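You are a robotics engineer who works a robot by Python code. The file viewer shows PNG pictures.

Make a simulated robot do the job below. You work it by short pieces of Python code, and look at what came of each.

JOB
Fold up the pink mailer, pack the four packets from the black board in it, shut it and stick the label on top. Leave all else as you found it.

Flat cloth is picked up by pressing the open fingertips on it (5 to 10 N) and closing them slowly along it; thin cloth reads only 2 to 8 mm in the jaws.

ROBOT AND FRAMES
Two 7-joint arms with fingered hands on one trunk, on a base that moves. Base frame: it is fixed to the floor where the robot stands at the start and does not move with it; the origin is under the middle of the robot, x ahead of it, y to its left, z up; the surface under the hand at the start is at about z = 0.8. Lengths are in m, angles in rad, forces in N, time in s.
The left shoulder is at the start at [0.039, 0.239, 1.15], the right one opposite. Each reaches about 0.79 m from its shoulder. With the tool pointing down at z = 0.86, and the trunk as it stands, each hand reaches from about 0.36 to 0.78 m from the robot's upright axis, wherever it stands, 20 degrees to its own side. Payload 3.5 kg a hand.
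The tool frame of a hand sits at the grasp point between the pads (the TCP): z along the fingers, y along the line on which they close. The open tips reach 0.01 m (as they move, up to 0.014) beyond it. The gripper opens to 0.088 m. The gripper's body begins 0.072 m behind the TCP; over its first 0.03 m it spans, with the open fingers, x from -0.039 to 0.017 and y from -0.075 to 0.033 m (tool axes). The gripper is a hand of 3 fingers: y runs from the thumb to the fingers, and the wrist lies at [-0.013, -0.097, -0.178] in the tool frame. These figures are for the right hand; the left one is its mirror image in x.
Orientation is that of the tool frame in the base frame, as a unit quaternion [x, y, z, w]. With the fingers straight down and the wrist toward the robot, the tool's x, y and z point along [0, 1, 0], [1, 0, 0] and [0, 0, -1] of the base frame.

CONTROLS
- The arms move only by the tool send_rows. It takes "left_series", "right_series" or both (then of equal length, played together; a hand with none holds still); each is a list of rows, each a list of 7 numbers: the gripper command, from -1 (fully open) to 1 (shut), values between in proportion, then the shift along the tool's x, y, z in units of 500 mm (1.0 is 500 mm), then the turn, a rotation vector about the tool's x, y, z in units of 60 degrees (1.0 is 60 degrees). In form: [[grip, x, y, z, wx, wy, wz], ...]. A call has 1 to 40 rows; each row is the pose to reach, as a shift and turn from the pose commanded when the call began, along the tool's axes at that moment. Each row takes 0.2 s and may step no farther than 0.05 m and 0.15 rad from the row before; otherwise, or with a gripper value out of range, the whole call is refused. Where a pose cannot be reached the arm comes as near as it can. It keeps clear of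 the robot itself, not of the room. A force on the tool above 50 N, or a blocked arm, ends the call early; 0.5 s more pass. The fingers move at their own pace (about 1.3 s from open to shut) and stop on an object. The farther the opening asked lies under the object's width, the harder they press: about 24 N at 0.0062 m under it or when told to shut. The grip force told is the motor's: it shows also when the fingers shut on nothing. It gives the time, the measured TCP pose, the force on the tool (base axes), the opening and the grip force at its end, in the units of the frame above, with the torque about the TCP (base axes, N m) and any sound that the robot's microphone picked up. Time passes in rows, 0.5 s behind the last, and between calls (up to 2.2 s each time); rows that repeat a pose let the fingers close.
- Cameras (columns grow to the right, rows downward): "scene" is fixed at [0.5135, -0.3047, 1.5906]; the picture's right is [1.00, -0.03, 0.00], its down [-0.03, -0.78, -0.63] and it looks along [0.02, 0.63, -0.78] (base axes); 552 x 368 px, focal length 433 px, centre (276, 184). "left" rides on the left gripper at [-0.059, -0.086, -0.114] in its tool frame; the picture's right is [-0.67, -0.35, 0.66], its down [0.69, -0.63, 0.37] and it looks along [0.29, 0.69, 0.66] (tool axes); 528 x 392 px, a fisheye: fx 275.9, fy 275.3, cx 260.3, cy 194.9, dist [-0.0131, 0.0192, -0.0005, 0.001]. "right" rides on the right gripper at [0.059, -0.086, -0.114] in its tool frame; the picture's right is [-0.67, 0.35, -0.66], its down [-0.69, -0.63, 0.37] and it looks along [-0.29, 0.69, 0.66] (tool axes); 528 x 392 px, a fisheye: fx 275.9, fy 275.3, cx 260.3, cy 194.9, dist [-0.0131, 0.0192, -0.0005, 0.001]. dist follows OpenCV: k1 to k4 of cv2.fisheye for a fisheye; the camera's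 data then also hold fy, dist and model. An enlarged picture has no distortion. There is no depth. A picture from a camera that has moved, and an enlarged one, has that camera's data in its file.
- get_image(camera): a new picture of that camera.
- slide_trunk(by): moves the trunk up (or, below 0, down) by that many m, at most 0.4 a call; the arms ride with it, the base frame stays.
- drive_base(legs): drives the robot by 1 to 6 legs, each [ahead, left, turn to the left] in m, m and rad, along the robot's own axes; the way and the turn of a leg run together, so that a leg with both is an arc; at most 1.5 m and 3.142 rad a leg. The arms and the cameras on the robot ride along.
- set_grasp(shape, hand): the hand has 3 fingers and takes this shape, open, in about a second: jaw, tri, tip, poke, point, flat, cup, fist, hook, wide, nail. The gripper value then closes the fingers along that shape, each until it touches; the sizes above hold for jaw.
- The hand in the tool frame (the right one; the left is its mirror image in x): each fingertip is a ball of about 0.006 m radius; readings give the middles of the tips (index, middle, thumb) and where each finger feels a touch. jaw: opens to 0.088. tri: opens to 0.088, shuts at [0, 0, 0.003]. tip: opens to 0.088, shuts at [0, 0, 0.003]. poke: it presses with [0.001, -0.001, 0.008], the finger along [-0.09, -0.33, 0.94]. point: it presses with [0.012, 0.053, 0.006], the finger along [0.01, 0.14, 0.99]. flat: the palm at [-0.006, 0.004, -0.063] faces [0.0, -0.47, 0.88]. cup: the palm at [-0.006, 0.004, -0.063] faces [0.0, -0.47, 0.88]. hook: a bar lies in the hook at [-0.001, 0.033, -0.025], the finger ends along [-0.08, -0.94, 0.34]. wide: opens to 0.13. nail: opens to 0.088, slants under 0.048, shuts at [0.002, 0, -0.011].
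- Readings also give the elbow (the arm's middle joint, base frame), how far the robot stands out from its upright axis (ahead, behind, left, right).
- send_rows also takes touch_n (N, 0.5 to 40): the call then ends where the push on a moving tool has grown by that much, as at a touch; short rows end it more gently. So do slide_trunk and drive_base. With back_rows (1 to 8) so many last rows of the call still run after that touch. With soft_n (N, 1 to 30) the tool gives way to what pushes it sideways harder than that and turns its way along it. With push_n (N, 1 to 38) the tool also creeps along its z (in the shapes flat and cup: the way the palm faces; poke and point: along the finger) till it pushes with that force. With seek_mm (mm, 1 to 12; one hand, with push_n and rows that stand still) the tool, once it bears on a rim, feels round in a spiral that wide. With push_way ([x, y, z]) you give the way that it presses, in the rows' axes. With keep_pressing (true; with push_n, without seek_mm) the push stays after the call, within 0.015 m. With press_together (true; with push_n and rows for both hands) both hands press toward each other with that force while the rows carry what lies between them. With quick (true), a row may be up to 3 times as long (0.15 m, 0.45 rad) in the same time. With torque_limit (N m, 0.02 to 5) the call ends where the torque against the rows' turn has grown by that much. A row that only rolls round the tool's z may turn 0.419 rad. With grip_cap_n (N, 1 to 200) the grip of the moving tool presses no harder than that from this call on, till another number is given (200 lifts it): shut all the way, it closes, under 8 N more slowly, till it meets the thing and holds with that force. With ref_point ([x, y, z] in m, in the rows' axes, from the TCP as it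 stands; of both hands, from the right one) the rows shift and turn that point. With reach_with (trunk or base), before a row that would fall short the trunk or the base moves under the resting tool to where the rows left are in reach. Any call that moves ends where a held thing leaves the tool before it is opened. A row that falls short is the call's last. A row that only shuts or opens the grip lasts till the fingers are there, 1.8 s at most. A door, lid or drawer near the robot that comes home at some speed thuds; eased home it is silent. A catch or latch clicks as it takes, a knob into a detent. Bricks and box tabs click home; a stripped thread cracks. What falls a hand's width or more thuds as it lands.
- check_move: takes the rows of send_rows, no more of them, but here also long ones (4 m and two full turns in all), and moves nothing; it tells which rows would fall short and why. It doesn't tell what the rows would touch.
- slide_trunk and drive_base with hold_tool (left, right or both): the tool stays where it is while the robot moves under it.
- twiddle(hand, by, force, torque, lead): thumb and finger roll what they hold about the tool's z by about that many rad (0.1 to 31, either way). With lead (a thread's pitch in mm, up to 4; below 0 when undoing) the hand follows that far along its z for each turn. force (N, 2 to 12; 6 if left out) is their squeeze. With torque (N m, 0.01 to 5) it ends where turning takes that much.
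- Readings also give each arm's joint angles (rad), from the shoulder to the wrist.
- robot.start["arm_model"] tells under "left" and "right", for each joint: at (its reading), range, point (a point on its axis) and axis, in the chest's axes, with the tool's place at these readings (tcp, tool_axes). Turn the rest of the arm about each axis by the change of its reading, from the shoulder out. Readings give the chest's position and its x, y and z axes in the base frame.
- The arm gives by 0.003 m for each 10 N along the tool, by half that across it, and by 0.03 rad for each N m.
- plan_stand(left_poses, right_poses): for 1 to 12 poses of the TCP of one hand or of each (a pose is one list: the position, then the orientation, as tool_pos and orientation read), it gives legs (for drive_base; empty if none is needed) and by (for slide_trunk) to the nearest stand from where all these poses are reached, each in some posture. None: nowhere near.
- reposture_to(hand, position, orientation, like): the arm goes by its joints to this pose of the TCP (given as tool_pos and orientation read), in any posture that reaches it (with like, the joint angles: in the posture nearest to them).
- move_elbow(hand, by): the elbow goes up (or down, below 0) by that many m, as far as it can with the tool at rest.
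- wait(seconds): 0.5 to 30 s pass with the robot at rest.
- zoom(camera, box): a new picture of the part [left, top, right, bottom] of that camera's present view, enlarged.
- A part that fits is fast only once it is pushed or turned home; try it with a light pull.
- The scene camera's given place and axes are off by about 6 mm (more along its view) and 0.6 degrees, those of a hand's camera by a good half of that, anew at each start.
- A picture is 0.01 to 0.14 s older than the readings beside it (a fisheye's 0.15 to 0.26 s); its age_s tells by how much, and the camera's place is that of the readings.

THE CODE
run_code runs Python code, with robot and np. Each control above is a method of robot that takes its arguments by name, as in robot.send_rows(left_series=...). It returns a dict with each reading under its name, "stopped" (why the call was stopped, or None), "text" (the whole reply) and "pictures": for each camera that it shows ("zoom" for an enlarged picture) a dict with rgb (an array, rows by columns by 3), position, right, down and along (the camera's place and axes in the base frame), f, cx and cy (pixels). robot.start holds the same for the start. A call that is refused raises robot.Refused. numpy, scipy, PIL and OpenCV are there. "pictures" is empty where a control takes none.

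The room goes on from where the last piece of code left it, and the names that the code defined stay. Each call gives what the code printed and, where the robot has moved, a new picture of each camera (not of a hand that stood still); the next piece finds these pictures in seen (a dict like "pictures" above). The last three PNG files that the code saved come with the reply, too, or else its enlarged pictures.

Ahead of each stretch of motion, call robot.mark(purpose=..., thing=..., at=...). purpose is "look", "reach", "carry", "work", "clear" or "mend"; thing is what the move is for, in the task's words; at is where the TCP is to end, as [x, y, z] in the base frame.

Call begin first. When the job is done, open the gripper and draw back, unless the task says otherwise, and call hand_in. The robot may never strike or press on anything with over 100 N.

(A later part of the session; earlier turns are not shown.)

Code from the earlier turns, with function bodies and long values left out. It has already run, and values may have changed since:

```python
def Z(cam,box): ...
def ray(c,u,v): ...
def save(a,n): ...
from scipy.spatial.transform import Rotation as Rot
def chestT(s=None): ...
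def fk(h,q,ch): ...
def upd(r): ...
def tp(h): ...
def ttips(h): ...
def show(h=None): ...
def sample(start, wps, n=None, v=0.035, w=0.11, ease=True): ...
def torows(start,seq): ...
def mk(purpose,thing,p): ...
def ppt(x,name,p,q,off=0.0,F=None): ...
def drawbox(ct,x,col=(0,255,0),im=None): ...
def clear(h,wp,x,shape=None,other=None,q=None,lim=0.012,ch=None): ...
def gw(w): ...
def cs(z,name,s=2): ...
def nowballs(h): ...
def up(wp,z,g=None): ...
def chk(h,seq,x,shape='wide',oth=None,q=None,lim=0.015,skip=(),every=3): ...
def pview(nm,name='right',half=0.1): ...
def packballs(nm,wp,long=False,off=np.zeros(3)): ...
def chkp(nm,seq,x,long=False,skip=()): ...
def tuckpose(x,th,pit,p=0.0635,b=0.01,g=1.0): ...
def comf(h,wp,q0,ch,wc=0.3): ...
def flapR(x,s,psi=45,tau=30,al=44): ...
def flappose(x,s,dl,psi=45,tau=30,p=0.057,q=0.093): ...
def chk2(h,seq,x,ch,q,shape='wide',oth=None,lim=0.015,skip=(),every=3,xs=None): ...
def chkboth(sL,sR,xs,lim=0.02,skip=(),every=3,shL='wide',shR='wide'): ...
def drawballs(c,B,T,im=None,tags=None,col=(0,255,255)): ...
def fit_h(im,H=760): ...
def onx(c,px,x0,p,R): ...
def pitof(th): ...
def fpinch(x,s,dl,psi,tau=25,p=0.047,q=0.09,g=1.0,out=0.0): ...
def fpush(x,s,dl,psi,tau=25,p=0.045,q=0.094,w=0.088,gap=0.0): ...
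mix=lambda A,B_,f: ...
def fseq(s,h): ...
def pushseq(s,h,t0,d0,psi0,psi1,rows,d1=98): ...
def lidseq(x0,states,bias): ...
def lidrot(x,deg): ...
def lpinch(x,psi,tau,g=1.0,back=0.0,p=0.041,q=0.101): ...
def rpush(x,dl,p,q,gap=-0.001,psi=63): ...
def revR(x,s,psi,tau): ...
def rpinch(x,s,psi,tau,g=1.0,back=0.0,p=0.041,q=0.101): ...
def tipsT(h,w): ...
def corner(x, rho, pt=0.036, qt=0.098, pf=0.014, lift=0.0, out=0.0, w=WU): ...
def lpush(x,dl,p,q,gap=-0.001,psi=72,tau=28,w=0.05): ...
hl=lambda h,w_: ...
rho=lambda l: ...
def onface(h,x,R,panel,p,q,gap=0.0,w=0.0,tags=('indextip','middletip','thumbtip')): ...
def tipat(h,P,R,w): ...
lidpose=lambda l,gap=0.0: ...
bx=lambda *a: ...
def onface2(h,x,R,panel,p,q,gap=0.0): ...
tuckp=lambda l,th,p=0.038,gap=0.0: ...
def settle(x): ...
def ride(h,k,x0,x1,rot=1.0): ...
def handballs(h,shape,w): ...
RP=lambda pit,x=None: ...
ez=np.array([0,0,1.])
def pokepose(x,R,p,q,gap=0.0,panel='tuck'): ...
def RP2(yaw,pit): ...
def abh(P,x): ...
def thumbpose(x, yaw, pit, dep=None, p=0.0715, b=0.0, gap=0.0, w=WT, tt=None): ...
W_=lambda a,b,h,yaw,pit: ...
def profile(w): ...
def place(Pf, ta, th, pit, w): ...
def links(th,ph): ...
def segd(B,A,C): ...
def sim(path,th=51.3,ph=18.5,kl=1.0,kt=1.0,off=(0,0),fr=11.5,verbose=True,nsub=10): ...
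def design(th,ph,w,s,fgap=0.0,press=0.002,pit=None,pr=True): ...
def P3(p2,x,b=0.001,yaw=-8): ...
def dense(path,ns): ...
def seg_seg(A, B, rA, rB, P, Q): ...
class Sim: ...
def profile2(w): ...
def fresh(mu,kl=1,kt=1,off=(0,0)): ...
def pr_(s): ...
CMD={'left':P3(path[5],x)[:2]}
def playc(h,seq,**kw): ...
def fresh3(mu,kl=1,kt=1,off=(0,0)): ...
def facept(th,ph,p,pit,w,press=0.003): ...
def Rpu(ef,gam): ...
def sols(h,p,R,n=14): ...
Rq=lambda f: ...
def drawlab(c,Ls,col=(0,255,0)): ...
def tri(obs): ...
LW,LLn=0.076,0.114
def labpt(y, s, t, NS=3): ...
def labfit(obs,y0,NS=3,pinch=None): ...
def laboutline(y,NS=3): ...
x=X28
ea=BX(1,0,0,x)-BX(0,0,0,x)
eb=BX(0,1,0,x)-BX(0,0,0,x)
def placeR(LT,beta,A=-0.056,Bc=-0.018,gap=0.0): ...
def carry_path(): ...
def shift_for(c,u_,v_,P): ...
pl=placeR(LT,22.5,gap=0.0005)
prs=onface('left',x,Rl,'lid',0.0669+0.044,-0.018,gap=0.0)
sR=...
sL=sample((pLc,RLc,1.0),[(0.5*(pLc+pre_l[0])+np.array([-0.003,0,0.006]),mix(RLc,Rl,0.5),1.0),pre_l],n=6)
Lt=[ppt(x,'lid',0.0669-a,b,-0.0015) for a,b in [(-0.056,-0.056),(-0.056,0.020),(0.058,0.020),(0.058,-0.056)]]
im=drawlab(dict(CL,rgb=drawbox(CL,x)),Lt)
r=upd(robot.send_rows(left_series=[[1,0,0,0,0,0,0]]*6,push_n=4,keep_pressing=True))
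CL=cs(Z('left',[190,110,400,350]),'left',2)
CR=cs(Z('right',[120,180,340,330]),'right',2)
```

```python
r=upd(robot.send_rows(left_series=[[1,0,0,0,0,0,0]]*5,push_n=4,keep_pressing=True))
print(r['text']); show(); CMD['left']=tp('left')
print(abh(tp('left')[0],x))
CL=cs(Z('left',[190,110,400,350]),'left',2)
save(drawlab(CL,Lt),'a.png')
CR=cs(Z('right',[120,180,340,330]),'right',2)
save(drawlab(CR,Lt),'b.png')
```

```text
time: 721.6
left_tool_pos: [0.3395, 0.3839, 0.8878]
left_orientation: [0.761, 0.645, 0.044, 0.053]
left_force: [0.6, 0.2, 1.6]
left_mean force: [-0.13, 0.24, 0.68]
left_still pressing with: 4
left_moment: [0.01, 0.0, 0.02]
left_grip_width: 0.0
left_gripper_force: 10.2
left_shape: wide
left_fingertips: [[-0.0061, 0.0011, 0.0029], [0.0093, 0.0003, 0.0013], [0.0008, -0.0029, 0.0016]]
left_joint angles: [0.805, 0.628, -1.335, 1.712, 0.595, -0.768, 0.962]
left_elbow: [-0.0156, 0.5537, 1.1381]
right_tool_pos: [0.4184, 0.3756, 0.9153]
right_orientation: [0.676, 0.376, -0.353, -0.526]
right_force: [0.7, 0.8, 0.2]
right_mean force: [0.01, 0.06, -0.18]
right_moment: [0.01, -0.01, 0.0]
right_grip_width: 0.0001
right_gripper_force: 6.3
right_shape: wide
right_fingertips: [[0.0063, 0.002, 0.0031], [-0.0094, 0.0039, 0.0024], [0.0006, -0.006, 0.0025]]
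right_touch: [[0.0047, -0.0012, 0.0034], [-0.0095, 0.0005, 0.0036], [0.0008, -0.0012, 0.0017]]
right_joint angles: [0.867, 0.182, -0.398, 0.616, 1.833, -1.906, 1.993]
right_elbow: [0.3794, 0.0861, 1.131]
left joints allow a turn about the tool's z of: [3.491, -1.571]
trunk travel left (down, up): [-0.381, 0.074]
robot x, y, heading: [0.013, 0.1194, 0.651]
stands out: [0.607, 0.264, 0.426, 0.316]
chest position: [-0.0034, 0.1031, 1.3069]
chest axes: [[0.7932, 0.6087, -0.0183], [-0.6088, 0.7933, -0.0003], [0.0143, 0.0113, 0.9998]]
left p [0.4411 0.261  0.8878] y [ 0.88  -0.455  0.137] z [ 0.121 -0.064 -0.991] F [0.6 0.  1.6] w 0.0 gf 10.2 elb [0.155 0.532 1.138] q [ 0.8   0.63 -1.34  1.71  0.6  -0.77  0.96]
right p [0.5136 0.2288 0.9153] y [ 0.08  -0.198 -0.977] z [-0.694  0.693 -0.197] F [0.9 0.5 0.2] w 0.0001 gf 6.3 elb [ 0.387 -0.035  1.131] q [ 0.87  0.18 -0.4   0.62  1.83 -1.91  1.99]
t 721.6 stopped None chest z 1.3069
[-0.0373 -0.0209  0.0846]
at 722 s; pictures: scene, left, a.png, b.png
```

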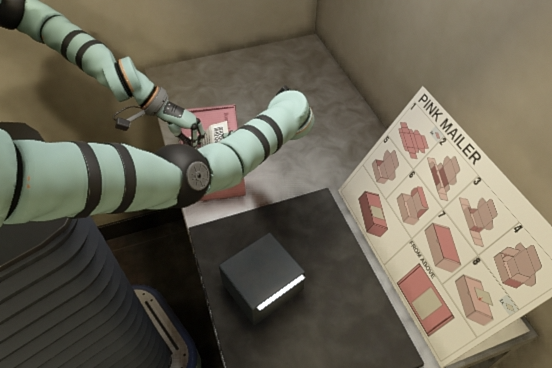

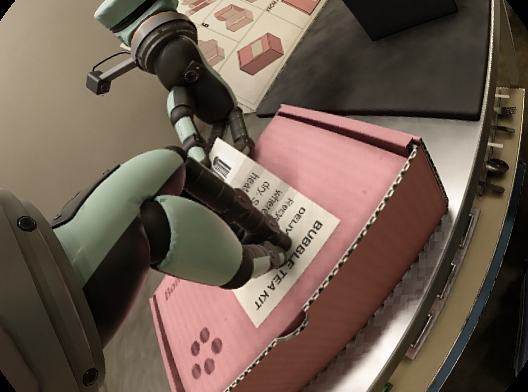

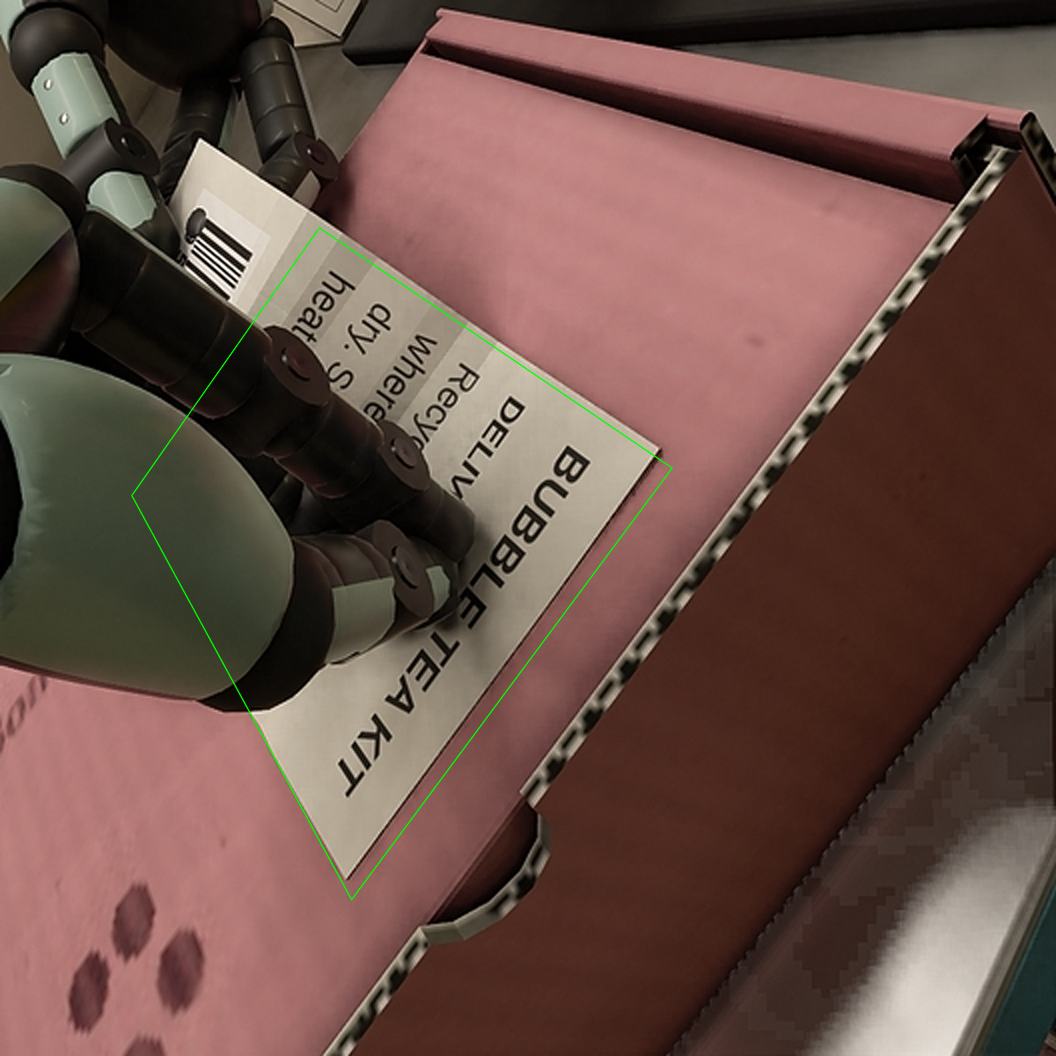

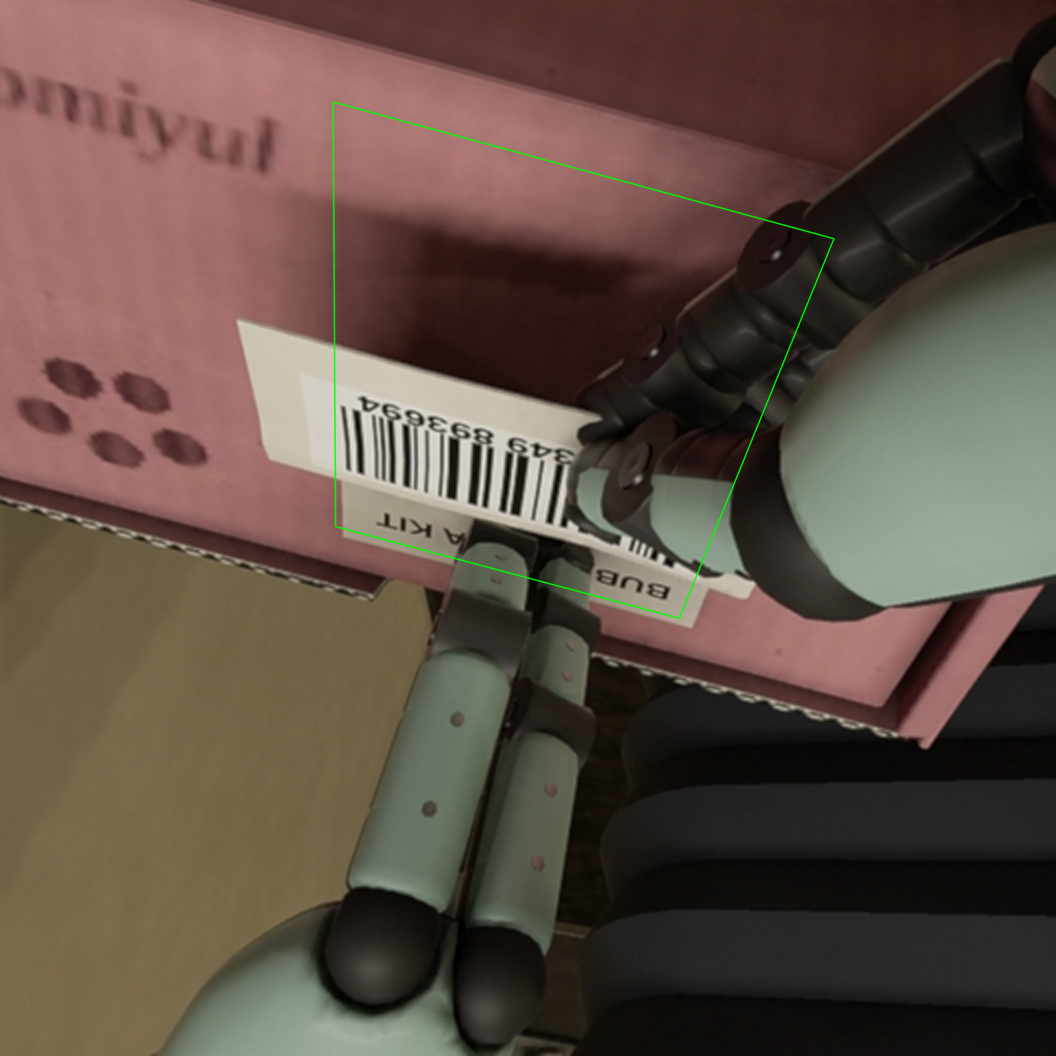

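```python
p0,R0=CMD['right']
w1=(p0+ez*0.004,R0,gw(0.013))
w2=(p0+ez*0.008+ea*0.018-eb*0.022,R0,gw(0.014))
w3=(p0+ez*0.05+ea*0.022-eb*0.075,R0,gw(0.04))
sq=[w1,w1]+sample(w1,[w2],n=3,ease=False)+sample(w2,[w3],n=3,ease=False)
q=chk('right',sq,x,'wide',nowballs('left'),lim=0.012,every=1)
print(robot.check_move(right_series=torows(CMD['right'],sq))['text'])
# where might the right hand rest
for P in [(0.50,0.05,1.02),(0.52,0.02,1.05),(0.48,0.0,1.05),(0.5,-0.03,1.05)]:
    for ang in (0,20,40):
        Rr=Rot.from_rotvec(R0[:,2]*np.radians(-ang)).as_matrix()@R0
        qq,e,o=clear('right',(np.array(P),Rr,-1),x,'wide',None,q,0.015,chestT())
        print(P,ang,round(e,3),np.round(qq,2),np.round(fk('right',qq,chestT())[2][3],2),o[:2])
```

```text
0 0.0 [ 0.9  0.2 -0.4  0.6  1.8 -1.9  2. ] [ 0.39 -0.03  1.13] [(6, 'index', 'lid'), (8, 'middle', 'lid'), (9, 'index', 'B')]
1 0.0 [ 0.9  0.2 -0.4  0.6  1.8 -1.9  2. ] [ 0.39 -0.03  1.13] [(6, 'index', 'lid'), (8, 'middle', 'lid'), (9, 'index', 'B')]
2 0.0 [ 0.9  0.2 -0.4  0.6  1.8 -1.9  2. ] [ 0.39 -0.04  1.13] [(8, 'index', 'lid'), (9, 'middle', 'lid'), (10, 'index', 'B')]
3 0.0 [ 0.9  0.2 -0.4  0.6  1.9 -1.9  2. ] [ 0.39 -0.04  1.13] [(10, 'middle', 'lid'), (11, 'index', 'lid')]
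4 0.0 [ 0.9  0.2 -0.4  0.6  1.9 -2.   2. ] [ 0.39 -0.05  1.13] []
5 0.0 [ 0.8  0.3 -0.4  0.8  1.9 -2.   2.1] [ 0.39 -0.07  1.12] []
6 0.0 [ 0.7  0.3 -0.4  0.9  2.  -2.1  2.2] [ 0.39 -0.1   1.11] []
7 0.0 [ 0.7  0.4 -0.4  1.1  2.1 -2.2  2.3] [ 0.38 -0.12  1.11] []
every row is in reach
right fingertips at the last pose, as now bent (base frame): [[0.446, 0.311, 0.961], [0.44, 0.297, 0.961], [0.443, 0.308, 0.969]]
(0.5, 0.05, 1.02) 0 0.0 [ 0.54  0.71 -0.33  1.43  2.41 -2.31  2.49] [ 0.37 -0.22  1.12] []
(0.5, 0.05, 1.02) 20 0.0 [ 0.41  0.63 -0.15  1.53  2.22 -2.17  2.12] [ 0.34 -0.22  1.09] []
(0.5, 0.05, 1.02) 40 0.0 [ 0.31  0.53  0.02  1.58  2.11 -2.06  1.73] [ 0.31 -0.21  1.07] []
(0.52, 0.02, 1.05) 0 0.0 [ 0.59  0.8  -0.33  1.38  2.55 -2.38  2.51] [ 0.38 -0.24  1.15] []
(0.52, 0.02, 1.05) 20 0.0 [ 0.45  0.72 -0.12  1.49  2.36 -2.25  2.15] [ 0.35 -0.24  1.12] []
(0.52, 0.02, 1.05) 40 0.0 [ 0.35  0.62  0.05  1.54  2.24 -2.14  1.77] [ 0.32 -0.23  1.09] []
(0.48, 0.0, 1.05) 0 0.0 [ 0.44  0.88 -0.28  1.59  2.57 -2.33  2.54] [ 0.35 -0.27  1.14] []
(0.48, 0.0, 1.05) 20 0.0 [ 0.3   0.77 -0.07  1.68  2.39 -2.22  2.18] [ 0.32 -0.27  1.11] []
(0.48, 0.0, 1.05) 40 0.0 [ 0.21  0.65  0.09  1.71  2.28 -2.13  1.81] [ 0.29 -0.26  1.08] []
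(0.5, -0.03, 1.05) 0 0.0 [ 0.46  0.92 -0.28  1.48  2.62 -2.39  2.47] [ 0.35 -0.28  1.15] []
(0.5, -0.03, 1.05) 20 0.0 [ 0.33  0.82 -0.05  1.57  2.45 -2.27  2.12] [ 0.32 -0.28  1.12] []
(0.5, -0.03, 1.05) 40 0.0 [ 0.23  0.7   0.12  1.6   2.35 -2.18  1.75] [ 0.3  -0.27  1.09] []
at 722 s; pictures: scene
```

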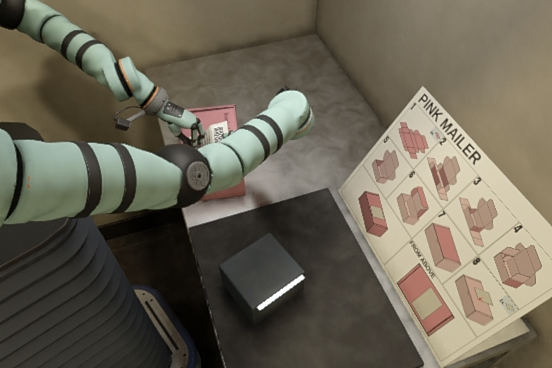

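```python
w2=(p0+ez*0.007+ea*0.020-eb*0.030,R0,gw(0.014))
w3=(p0+ez*0.03+ea*0.024-eb*0.070,R0,gw(0.03))
sq=[w1,w1]+sample(w1,[w2],n=3,ease=False)+sample(w2,[w3],n=3,ease=False)
print(robot.check_move(right_series=torows(CMD['right'],sq))['text'])
mk('clear','the label',w3[0])
r=playc('right',sq)
print(r['text']); show()
print(abh(tp('left')[0],x))
CL=cs(Z('left',[170,90,400,350]),'left',2)
save(drawlab(CL,Lt),'a.png')
CR=cs(Z('right',[60,150,340,340]),'right',2)
save(drawlab(CR,Lt),'b.png')
```

```text
every row is in reach
right fingertips at the last pose, as now bent (base frame): [[0.447, 0.316, 0.941], [0.441, 0.302, 0.941], [0.445, 0.313, 0.95]]
right p [0.522  0.1558 0.9446] y [ 0.08  -0.193 -0.978] z [-0.693  0.695 -0.194] F [0.8 0.4 0.4] w 0.0322 gf 0.0 elb [ 0.381 -0.105  1.11 ] q [ 0.71  0.36 -0.34  0.97  2.   -2.14  2.21]
t 723.6 stopped None chest z 1.3076
   touch None [] [[0.0056, 0.0225, 0.0022], [-0.0093, 0.0212, 0.0027], [-0.0002, -0.0219, 0.0019]] [-0.02, -0.01, -0.01] cmd-meas [-0.0017  0.0003  0.    ]
time: 723.6
left_tool_pos: [0.3391, 0.3848, 0.8861]
left_orientation: [0.761, 0.645, 0.044, 0.053]
left_force: [0.0, -0.9, 2.5]
left_still pressing with: 4
left_moment: [0.0, 0.03, 0.0]
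left_grip_width: 0.0
left_gripper_force: 10.2
left_shape: wide
left_fingertips: [[-0.0059, 0.0019, 0.0029], [0.0092, 0.0009, 0.0019], [0.0009, -0.0024, 0.0016]]
left_joint angles: [0.801, 0.625, -1.337, 1.705, 0.592, -0.761, 0.96]
left_elbow: [-0.0167, 0.5544, 1.1387]
right_tool_pos: [0.4488, 0.3087, 0.9446]
right_orientation: [0.675, 0.376, -0.352, -0.528]
right_force: [0.6, 0.6, 0.4]
right_moment: [-0.02, -0.01, -0.01]
right_grip_width: 0.0322
right_gripper_force: 0.0
right_shape: wide
right_fingertips: [[0.0056, 0.0225, 0.0022], [-0.0093, 0.0212, 0.0027], [-0.0002, -0.0219, 0.0019]]
right_joint angles: [0.707, 0.361, -0.342, 0.97, 2.002, -2.142, 2.213]
right_elbow: [0.3945, 0.0167, 1.1102]
right joints allow a turn about the tool's z of: [0.349, -2.094]
trunk travel left (down, up): [-0.381, 0.074]
robot x, y, heading: [0.013, 0.1194, 0.651]
stands out: [0.588, 0.264, 0.425, 0.381]
chest position: [-0.0027, 0.1023, 1.3076]
chest axes: [[0.7932, 0.6087, -0.0178], [-0.6088, 0.7933, 0.0004], [0.0144, 0.0105, 0.9998]]
left p [0.441  0.2619 0.8861] y [ 0.88  -0.455  0.137] z [ 0.121 -0.064 -0.991] F [-0.3 -0.9  2.5] w 0.0 gf 10.2 elb [0.155 0.533 1.139] q [ 0.8   0.62 -1.34  1.7   0.59 -0.76  0.96]
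right p [0.522  0.1558 0.9446] y [ 0.08  -0.193 -0.978] z [-0.693  0.695 -0.194] F [0.8 0.4 0.4] w 0.0322 gf 0.0 elb [ 0.381 -0.105  1.11 ] q [ 0.71  0.36 -0.34  0.97  2.   -2.14  2.21]
t 723.6 stopped None chest z 1.3076
[-0.0376 -0.0199  0.0829]
at 724 s; pictures: scene, right, a.png, b.png
```

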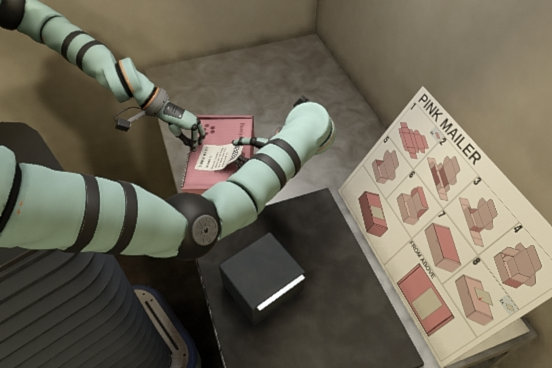

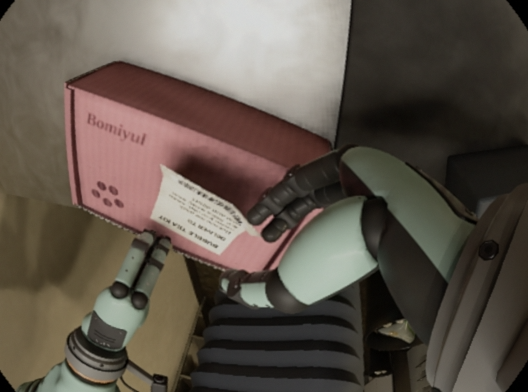

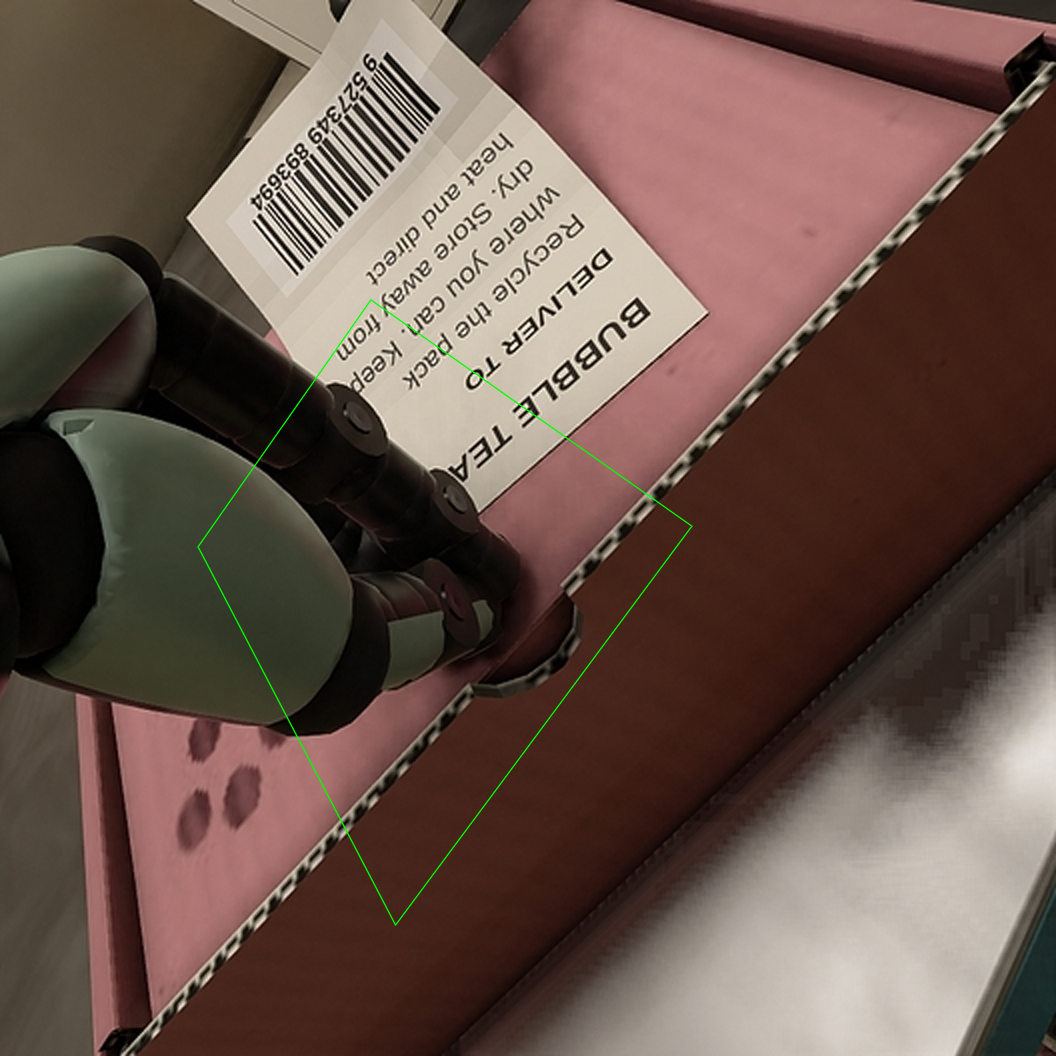

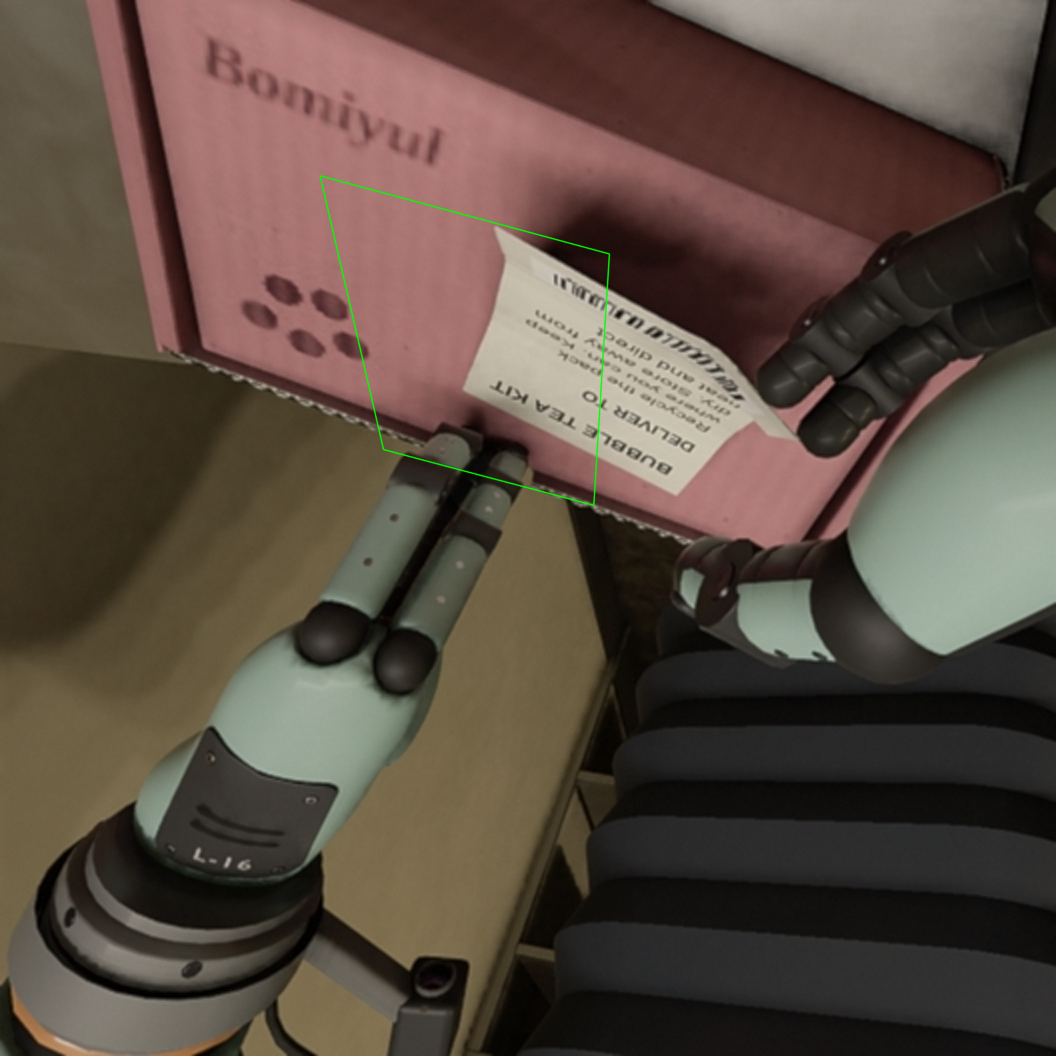

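```python
print(x)
CL=cs(Z('left',[200,30,360,190]),'left',2); save(CL['rgb'],'a.png')
CR=cs(Z('right',[190,170,310,290]),'right',2); save(CR['rgb'],'b.png')
CS=cs(Z('scene',[165,100,275,210]),'scene',2); save(CS['rgb'],'c.png')
print(CL['rgb'].shape,CR['rgb'].shape,CS['rgb'].shape)
```

```text
{'u': 0.4819, 'v': 0.2735, 'z': 0.8031, 'yaw': -12.2, 'F': 90.5, 'pitch': 0, 'roll': 0, 'B': 92.7, 'lid': 90.1, 'eBR': 90, 'eFR': 90, 'oR': 90, 'tR': 180, 'tuck': 90, 't1R': 76, 'oL': 90, 'eBL': 90, 'eFL': 90, 'tL': 180, 't1L': 78, 'dL': 89, 'dR': 89}
(1056, 1056, 3) (1056, 1056, 3) (736, 1104, 3)
at 724 s; pictures: a.png, b.png, c.png
```

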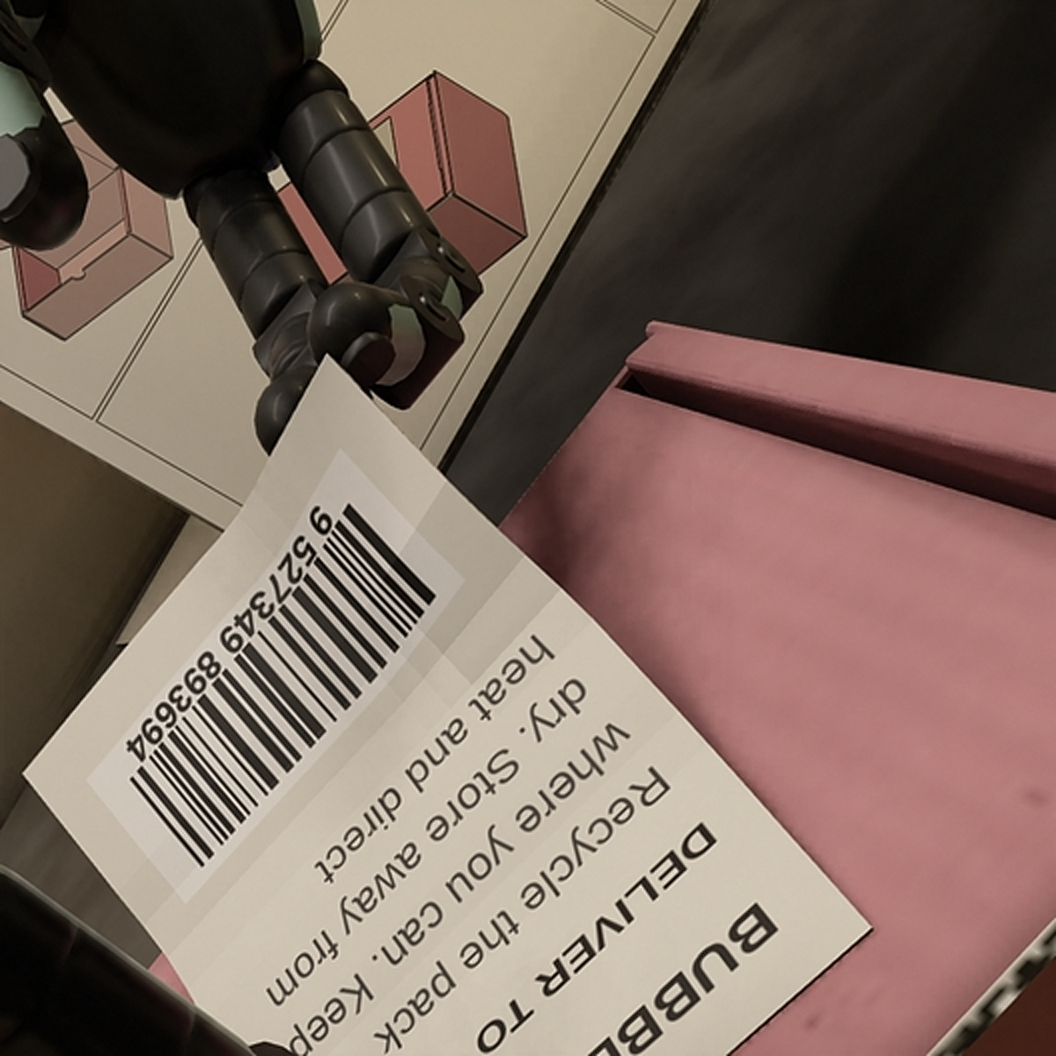

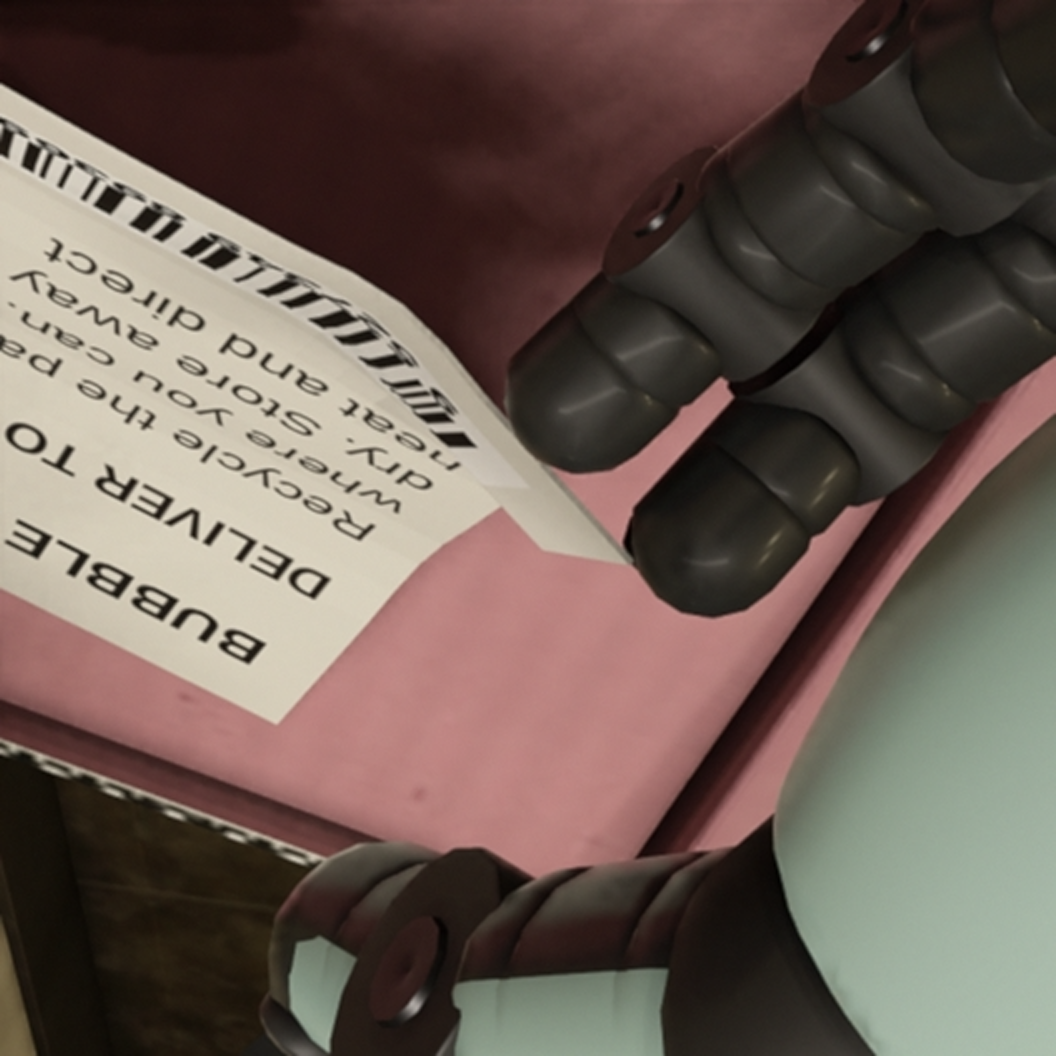

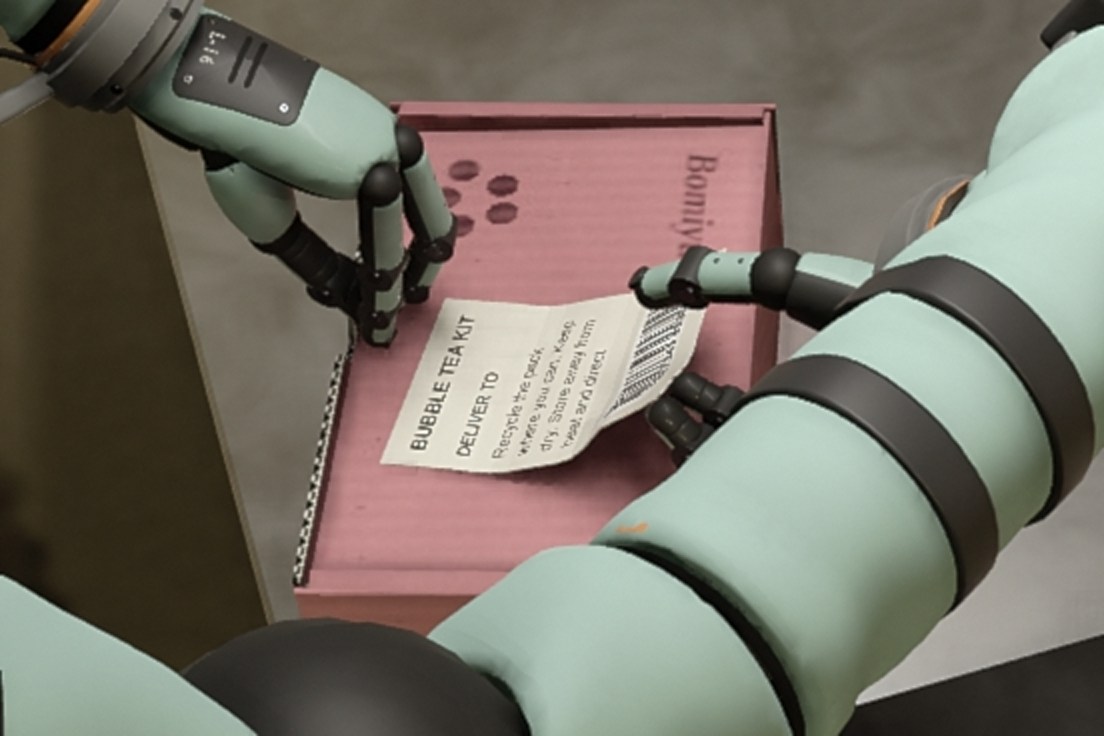

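```python
CL=cs(Z('left',[130,50,470,390]),'left',2); save(drawbox(CL,x),'a.png')
CR=cs(Z('right',[50,40,370,330]),'right',2); save(drawbox(CR,x),'b.png')
save(drawbox(CS,x),'c.png')
```

```text
at 724 s; pictures: a.png, b.png, c.png
```

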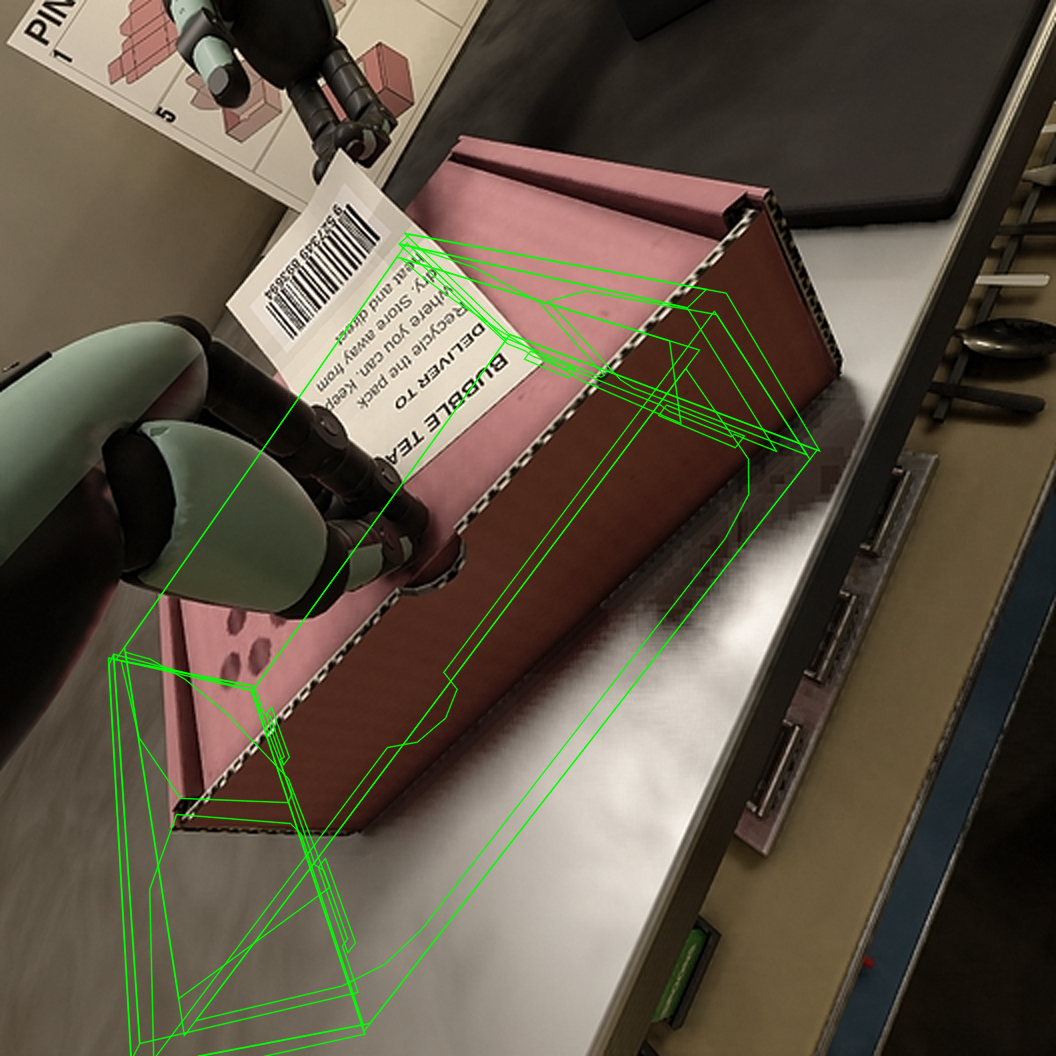

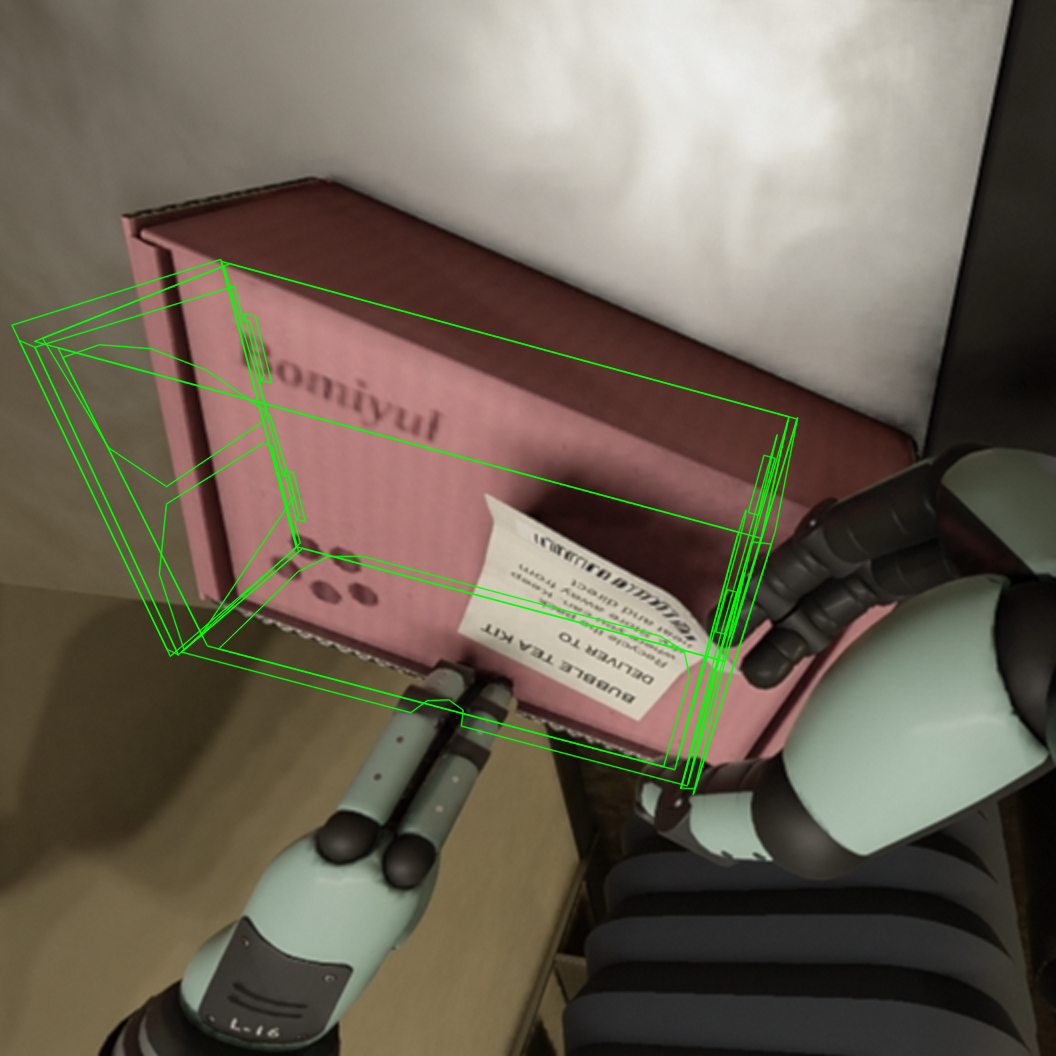

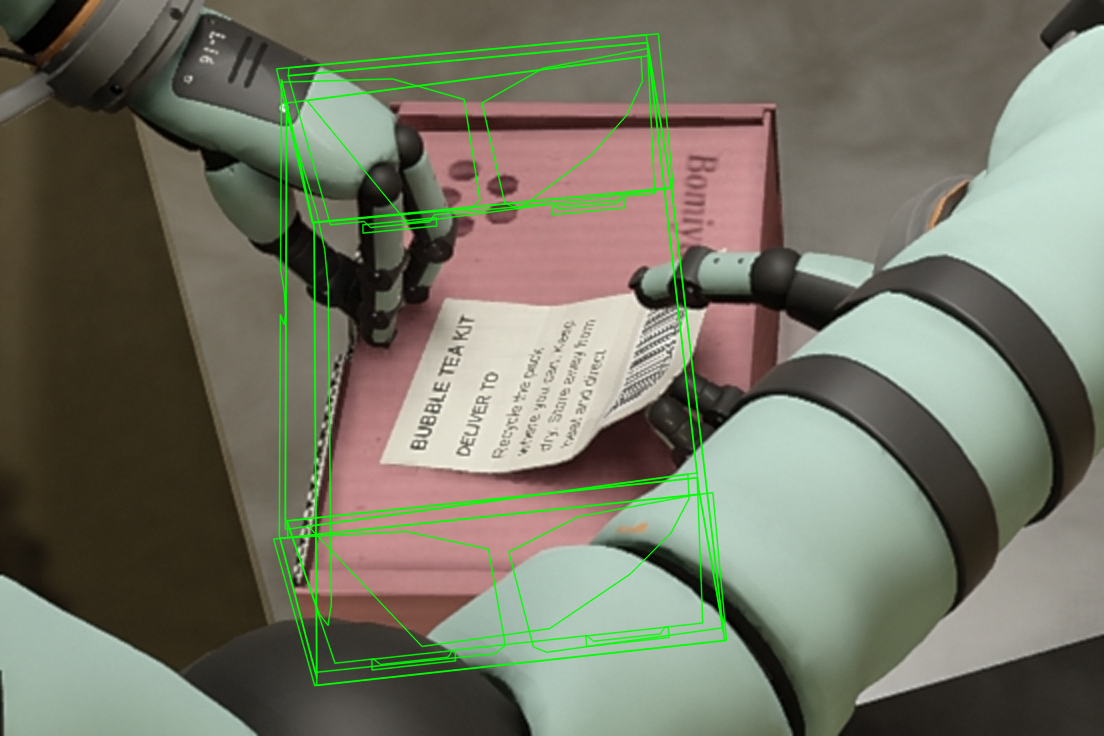

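```python
def tri3(obs):
    A=np.zeros((3,3)); b=np.zeros(3)
    for c,u_,v_ in obs:
        d=ray(c,u_,v_); M=np.eye(3)-np.outer(d,d); A+=M; b+=M@c['position']
    P=np.linalg.solve(A,b); return P,[round(float(np.linalg.norm(np.cross(ray(c,u_,v_),P-c['position']))*1000),1) for c,u_,v_ in obs]
def onz(c,u_,v_,z):
    d=ray(c,u_,v_); return c['position']+d*(z-c['position'][2])/d[2]
for n,o in dict(FL=[(CL,172,829),(CR,198,597)],FR=[(CL,769,190),(CS,296,589)],BL=[(CR,122,216),(CS,775,104)],
   L_fr=[(CL,542,364),(CR,639,720),(CS,381,463)],L_fl=[(CR,457,632),(CS,445,299)],L_bl=[(CL,226,303),(CR,484,493)],L_br=[(CL,341,149),(CR,742,672)]).items():
    P,e=tri3(o); print(n,np.round(P,4),e)
print(np.round(onz(CL,460,136,0.882),4),np.round(onz(CL,842,372,0.802),4),np.round(onz(CL,358,832,0.802),4),np.round(onz(CR,318,178,0.802),4),np.round(onz(CR,917,447,0.802),4))
for s in 'LR':
    for q_ in (-0.0686,0.0686): print(s,np.round(ppt(x,'o'+s,0.0787,q_),4),abh(ppt(x,'o'+s,0.0787,q_),x))
print(LLn,LW)
```

```text
FL [0.4731 0.3657 0.8811] [0.6, 0.6]
FR [0.3905 0.1529 0.8834] [1.1, 1.1]
BL [0.6038 0.3176 0.8802] [0.9, 0.9]
L_fr [0.4288 0.1985 0.8789] [0.8, 0.6, 0.9]
L_fl [0.467  0.2648 0.8789] [0.4, 0.4]
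L_bl [0.5578 0.2102 0.922 ] [0.6, 0.6]
L_br [0.5137 0.1496 0.927 ] [1.3, 1.3]
[0.5251 0.0988 0.882 ] [0.3921 0.1512 0.802 ] [0.4745 0.3638 0.802 ] [0.6024 0.318  0.802 ] [0.5174 0.1011 0.802 ]
L [0.4388 0.3987 0.8818] [-0.0686  0.1133  0.0786]
L [0.5729 0.3697 0.8818] [0.0686 0.1133 0.0786]
R [0.3909 0.1773 0.8818] [-0.0686 -0.1133  0.0786]
R [0.525  0.1483 0.8818] [ 0.0686 -0.1133  0.0786]
0.114 0.076
at 724 s; pictures: none, as the robot has not moved
```

```python
X29=dict(x,u=0.4972,v=0.2345,yaw=-20.8); x=X29; X=X29
ea=np.array([np.cos(np.radians(x['yaw'])),np.sin(np.radians(x['yaw'])),0]); eb=np.cross(ez,ea)
CL2=cs(Z('left',[195,65,345,245]),'left',2); save(CL2['rgb'],'a.png')
CR2=cs(Z('right',[140,150,280,270]),'right',2); save(CR2['rgb'],'b.png')
CS2=cs(Z('scene',[190,135,260,180]),'scene',2); save(CS2['rgb'],'c.png')
for n,P in dict(fr=[0.4288,0.1985,0.8789],fl=[0.467,0.2648,0.8789],bl=[0.5578,0.2102,0.922],br=[0.5137,0.1496,0.927]).items(): print(n,abh(np.array(P),x))
print(abh(tp('left')[0],x),abh(tp('right')[0],x)); print([abh(t,x) for t in ttips('right')],[abh(t,x) for t in ttips('left')])
```

```text
fr [-0.0512 -0.0579  0.0757]
fl [-0.039   0.0176  0.0757]
bl [ 0.0653 -0.0012  0.1188]
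br [ 0.0456 -0.0735  0.1238]
[-0.0623  0.0057  0.0829] [ 0.0511 -0.0648  0.1414]
[array([ 0.0547, -0.0623,  0.1185]), array([ 0.0478, -0.0753,  0.1209]), array([ 0.0462, -0.0608,  0.1625])] [array([-0.0607, -0.0004,  0.0803]), array([-0.0601,  0.0147,  0.0811]), array([-0.0644,  0.0068,  0.081 ])]
at 724 s; pictures: a.png, b.png, c.png
```

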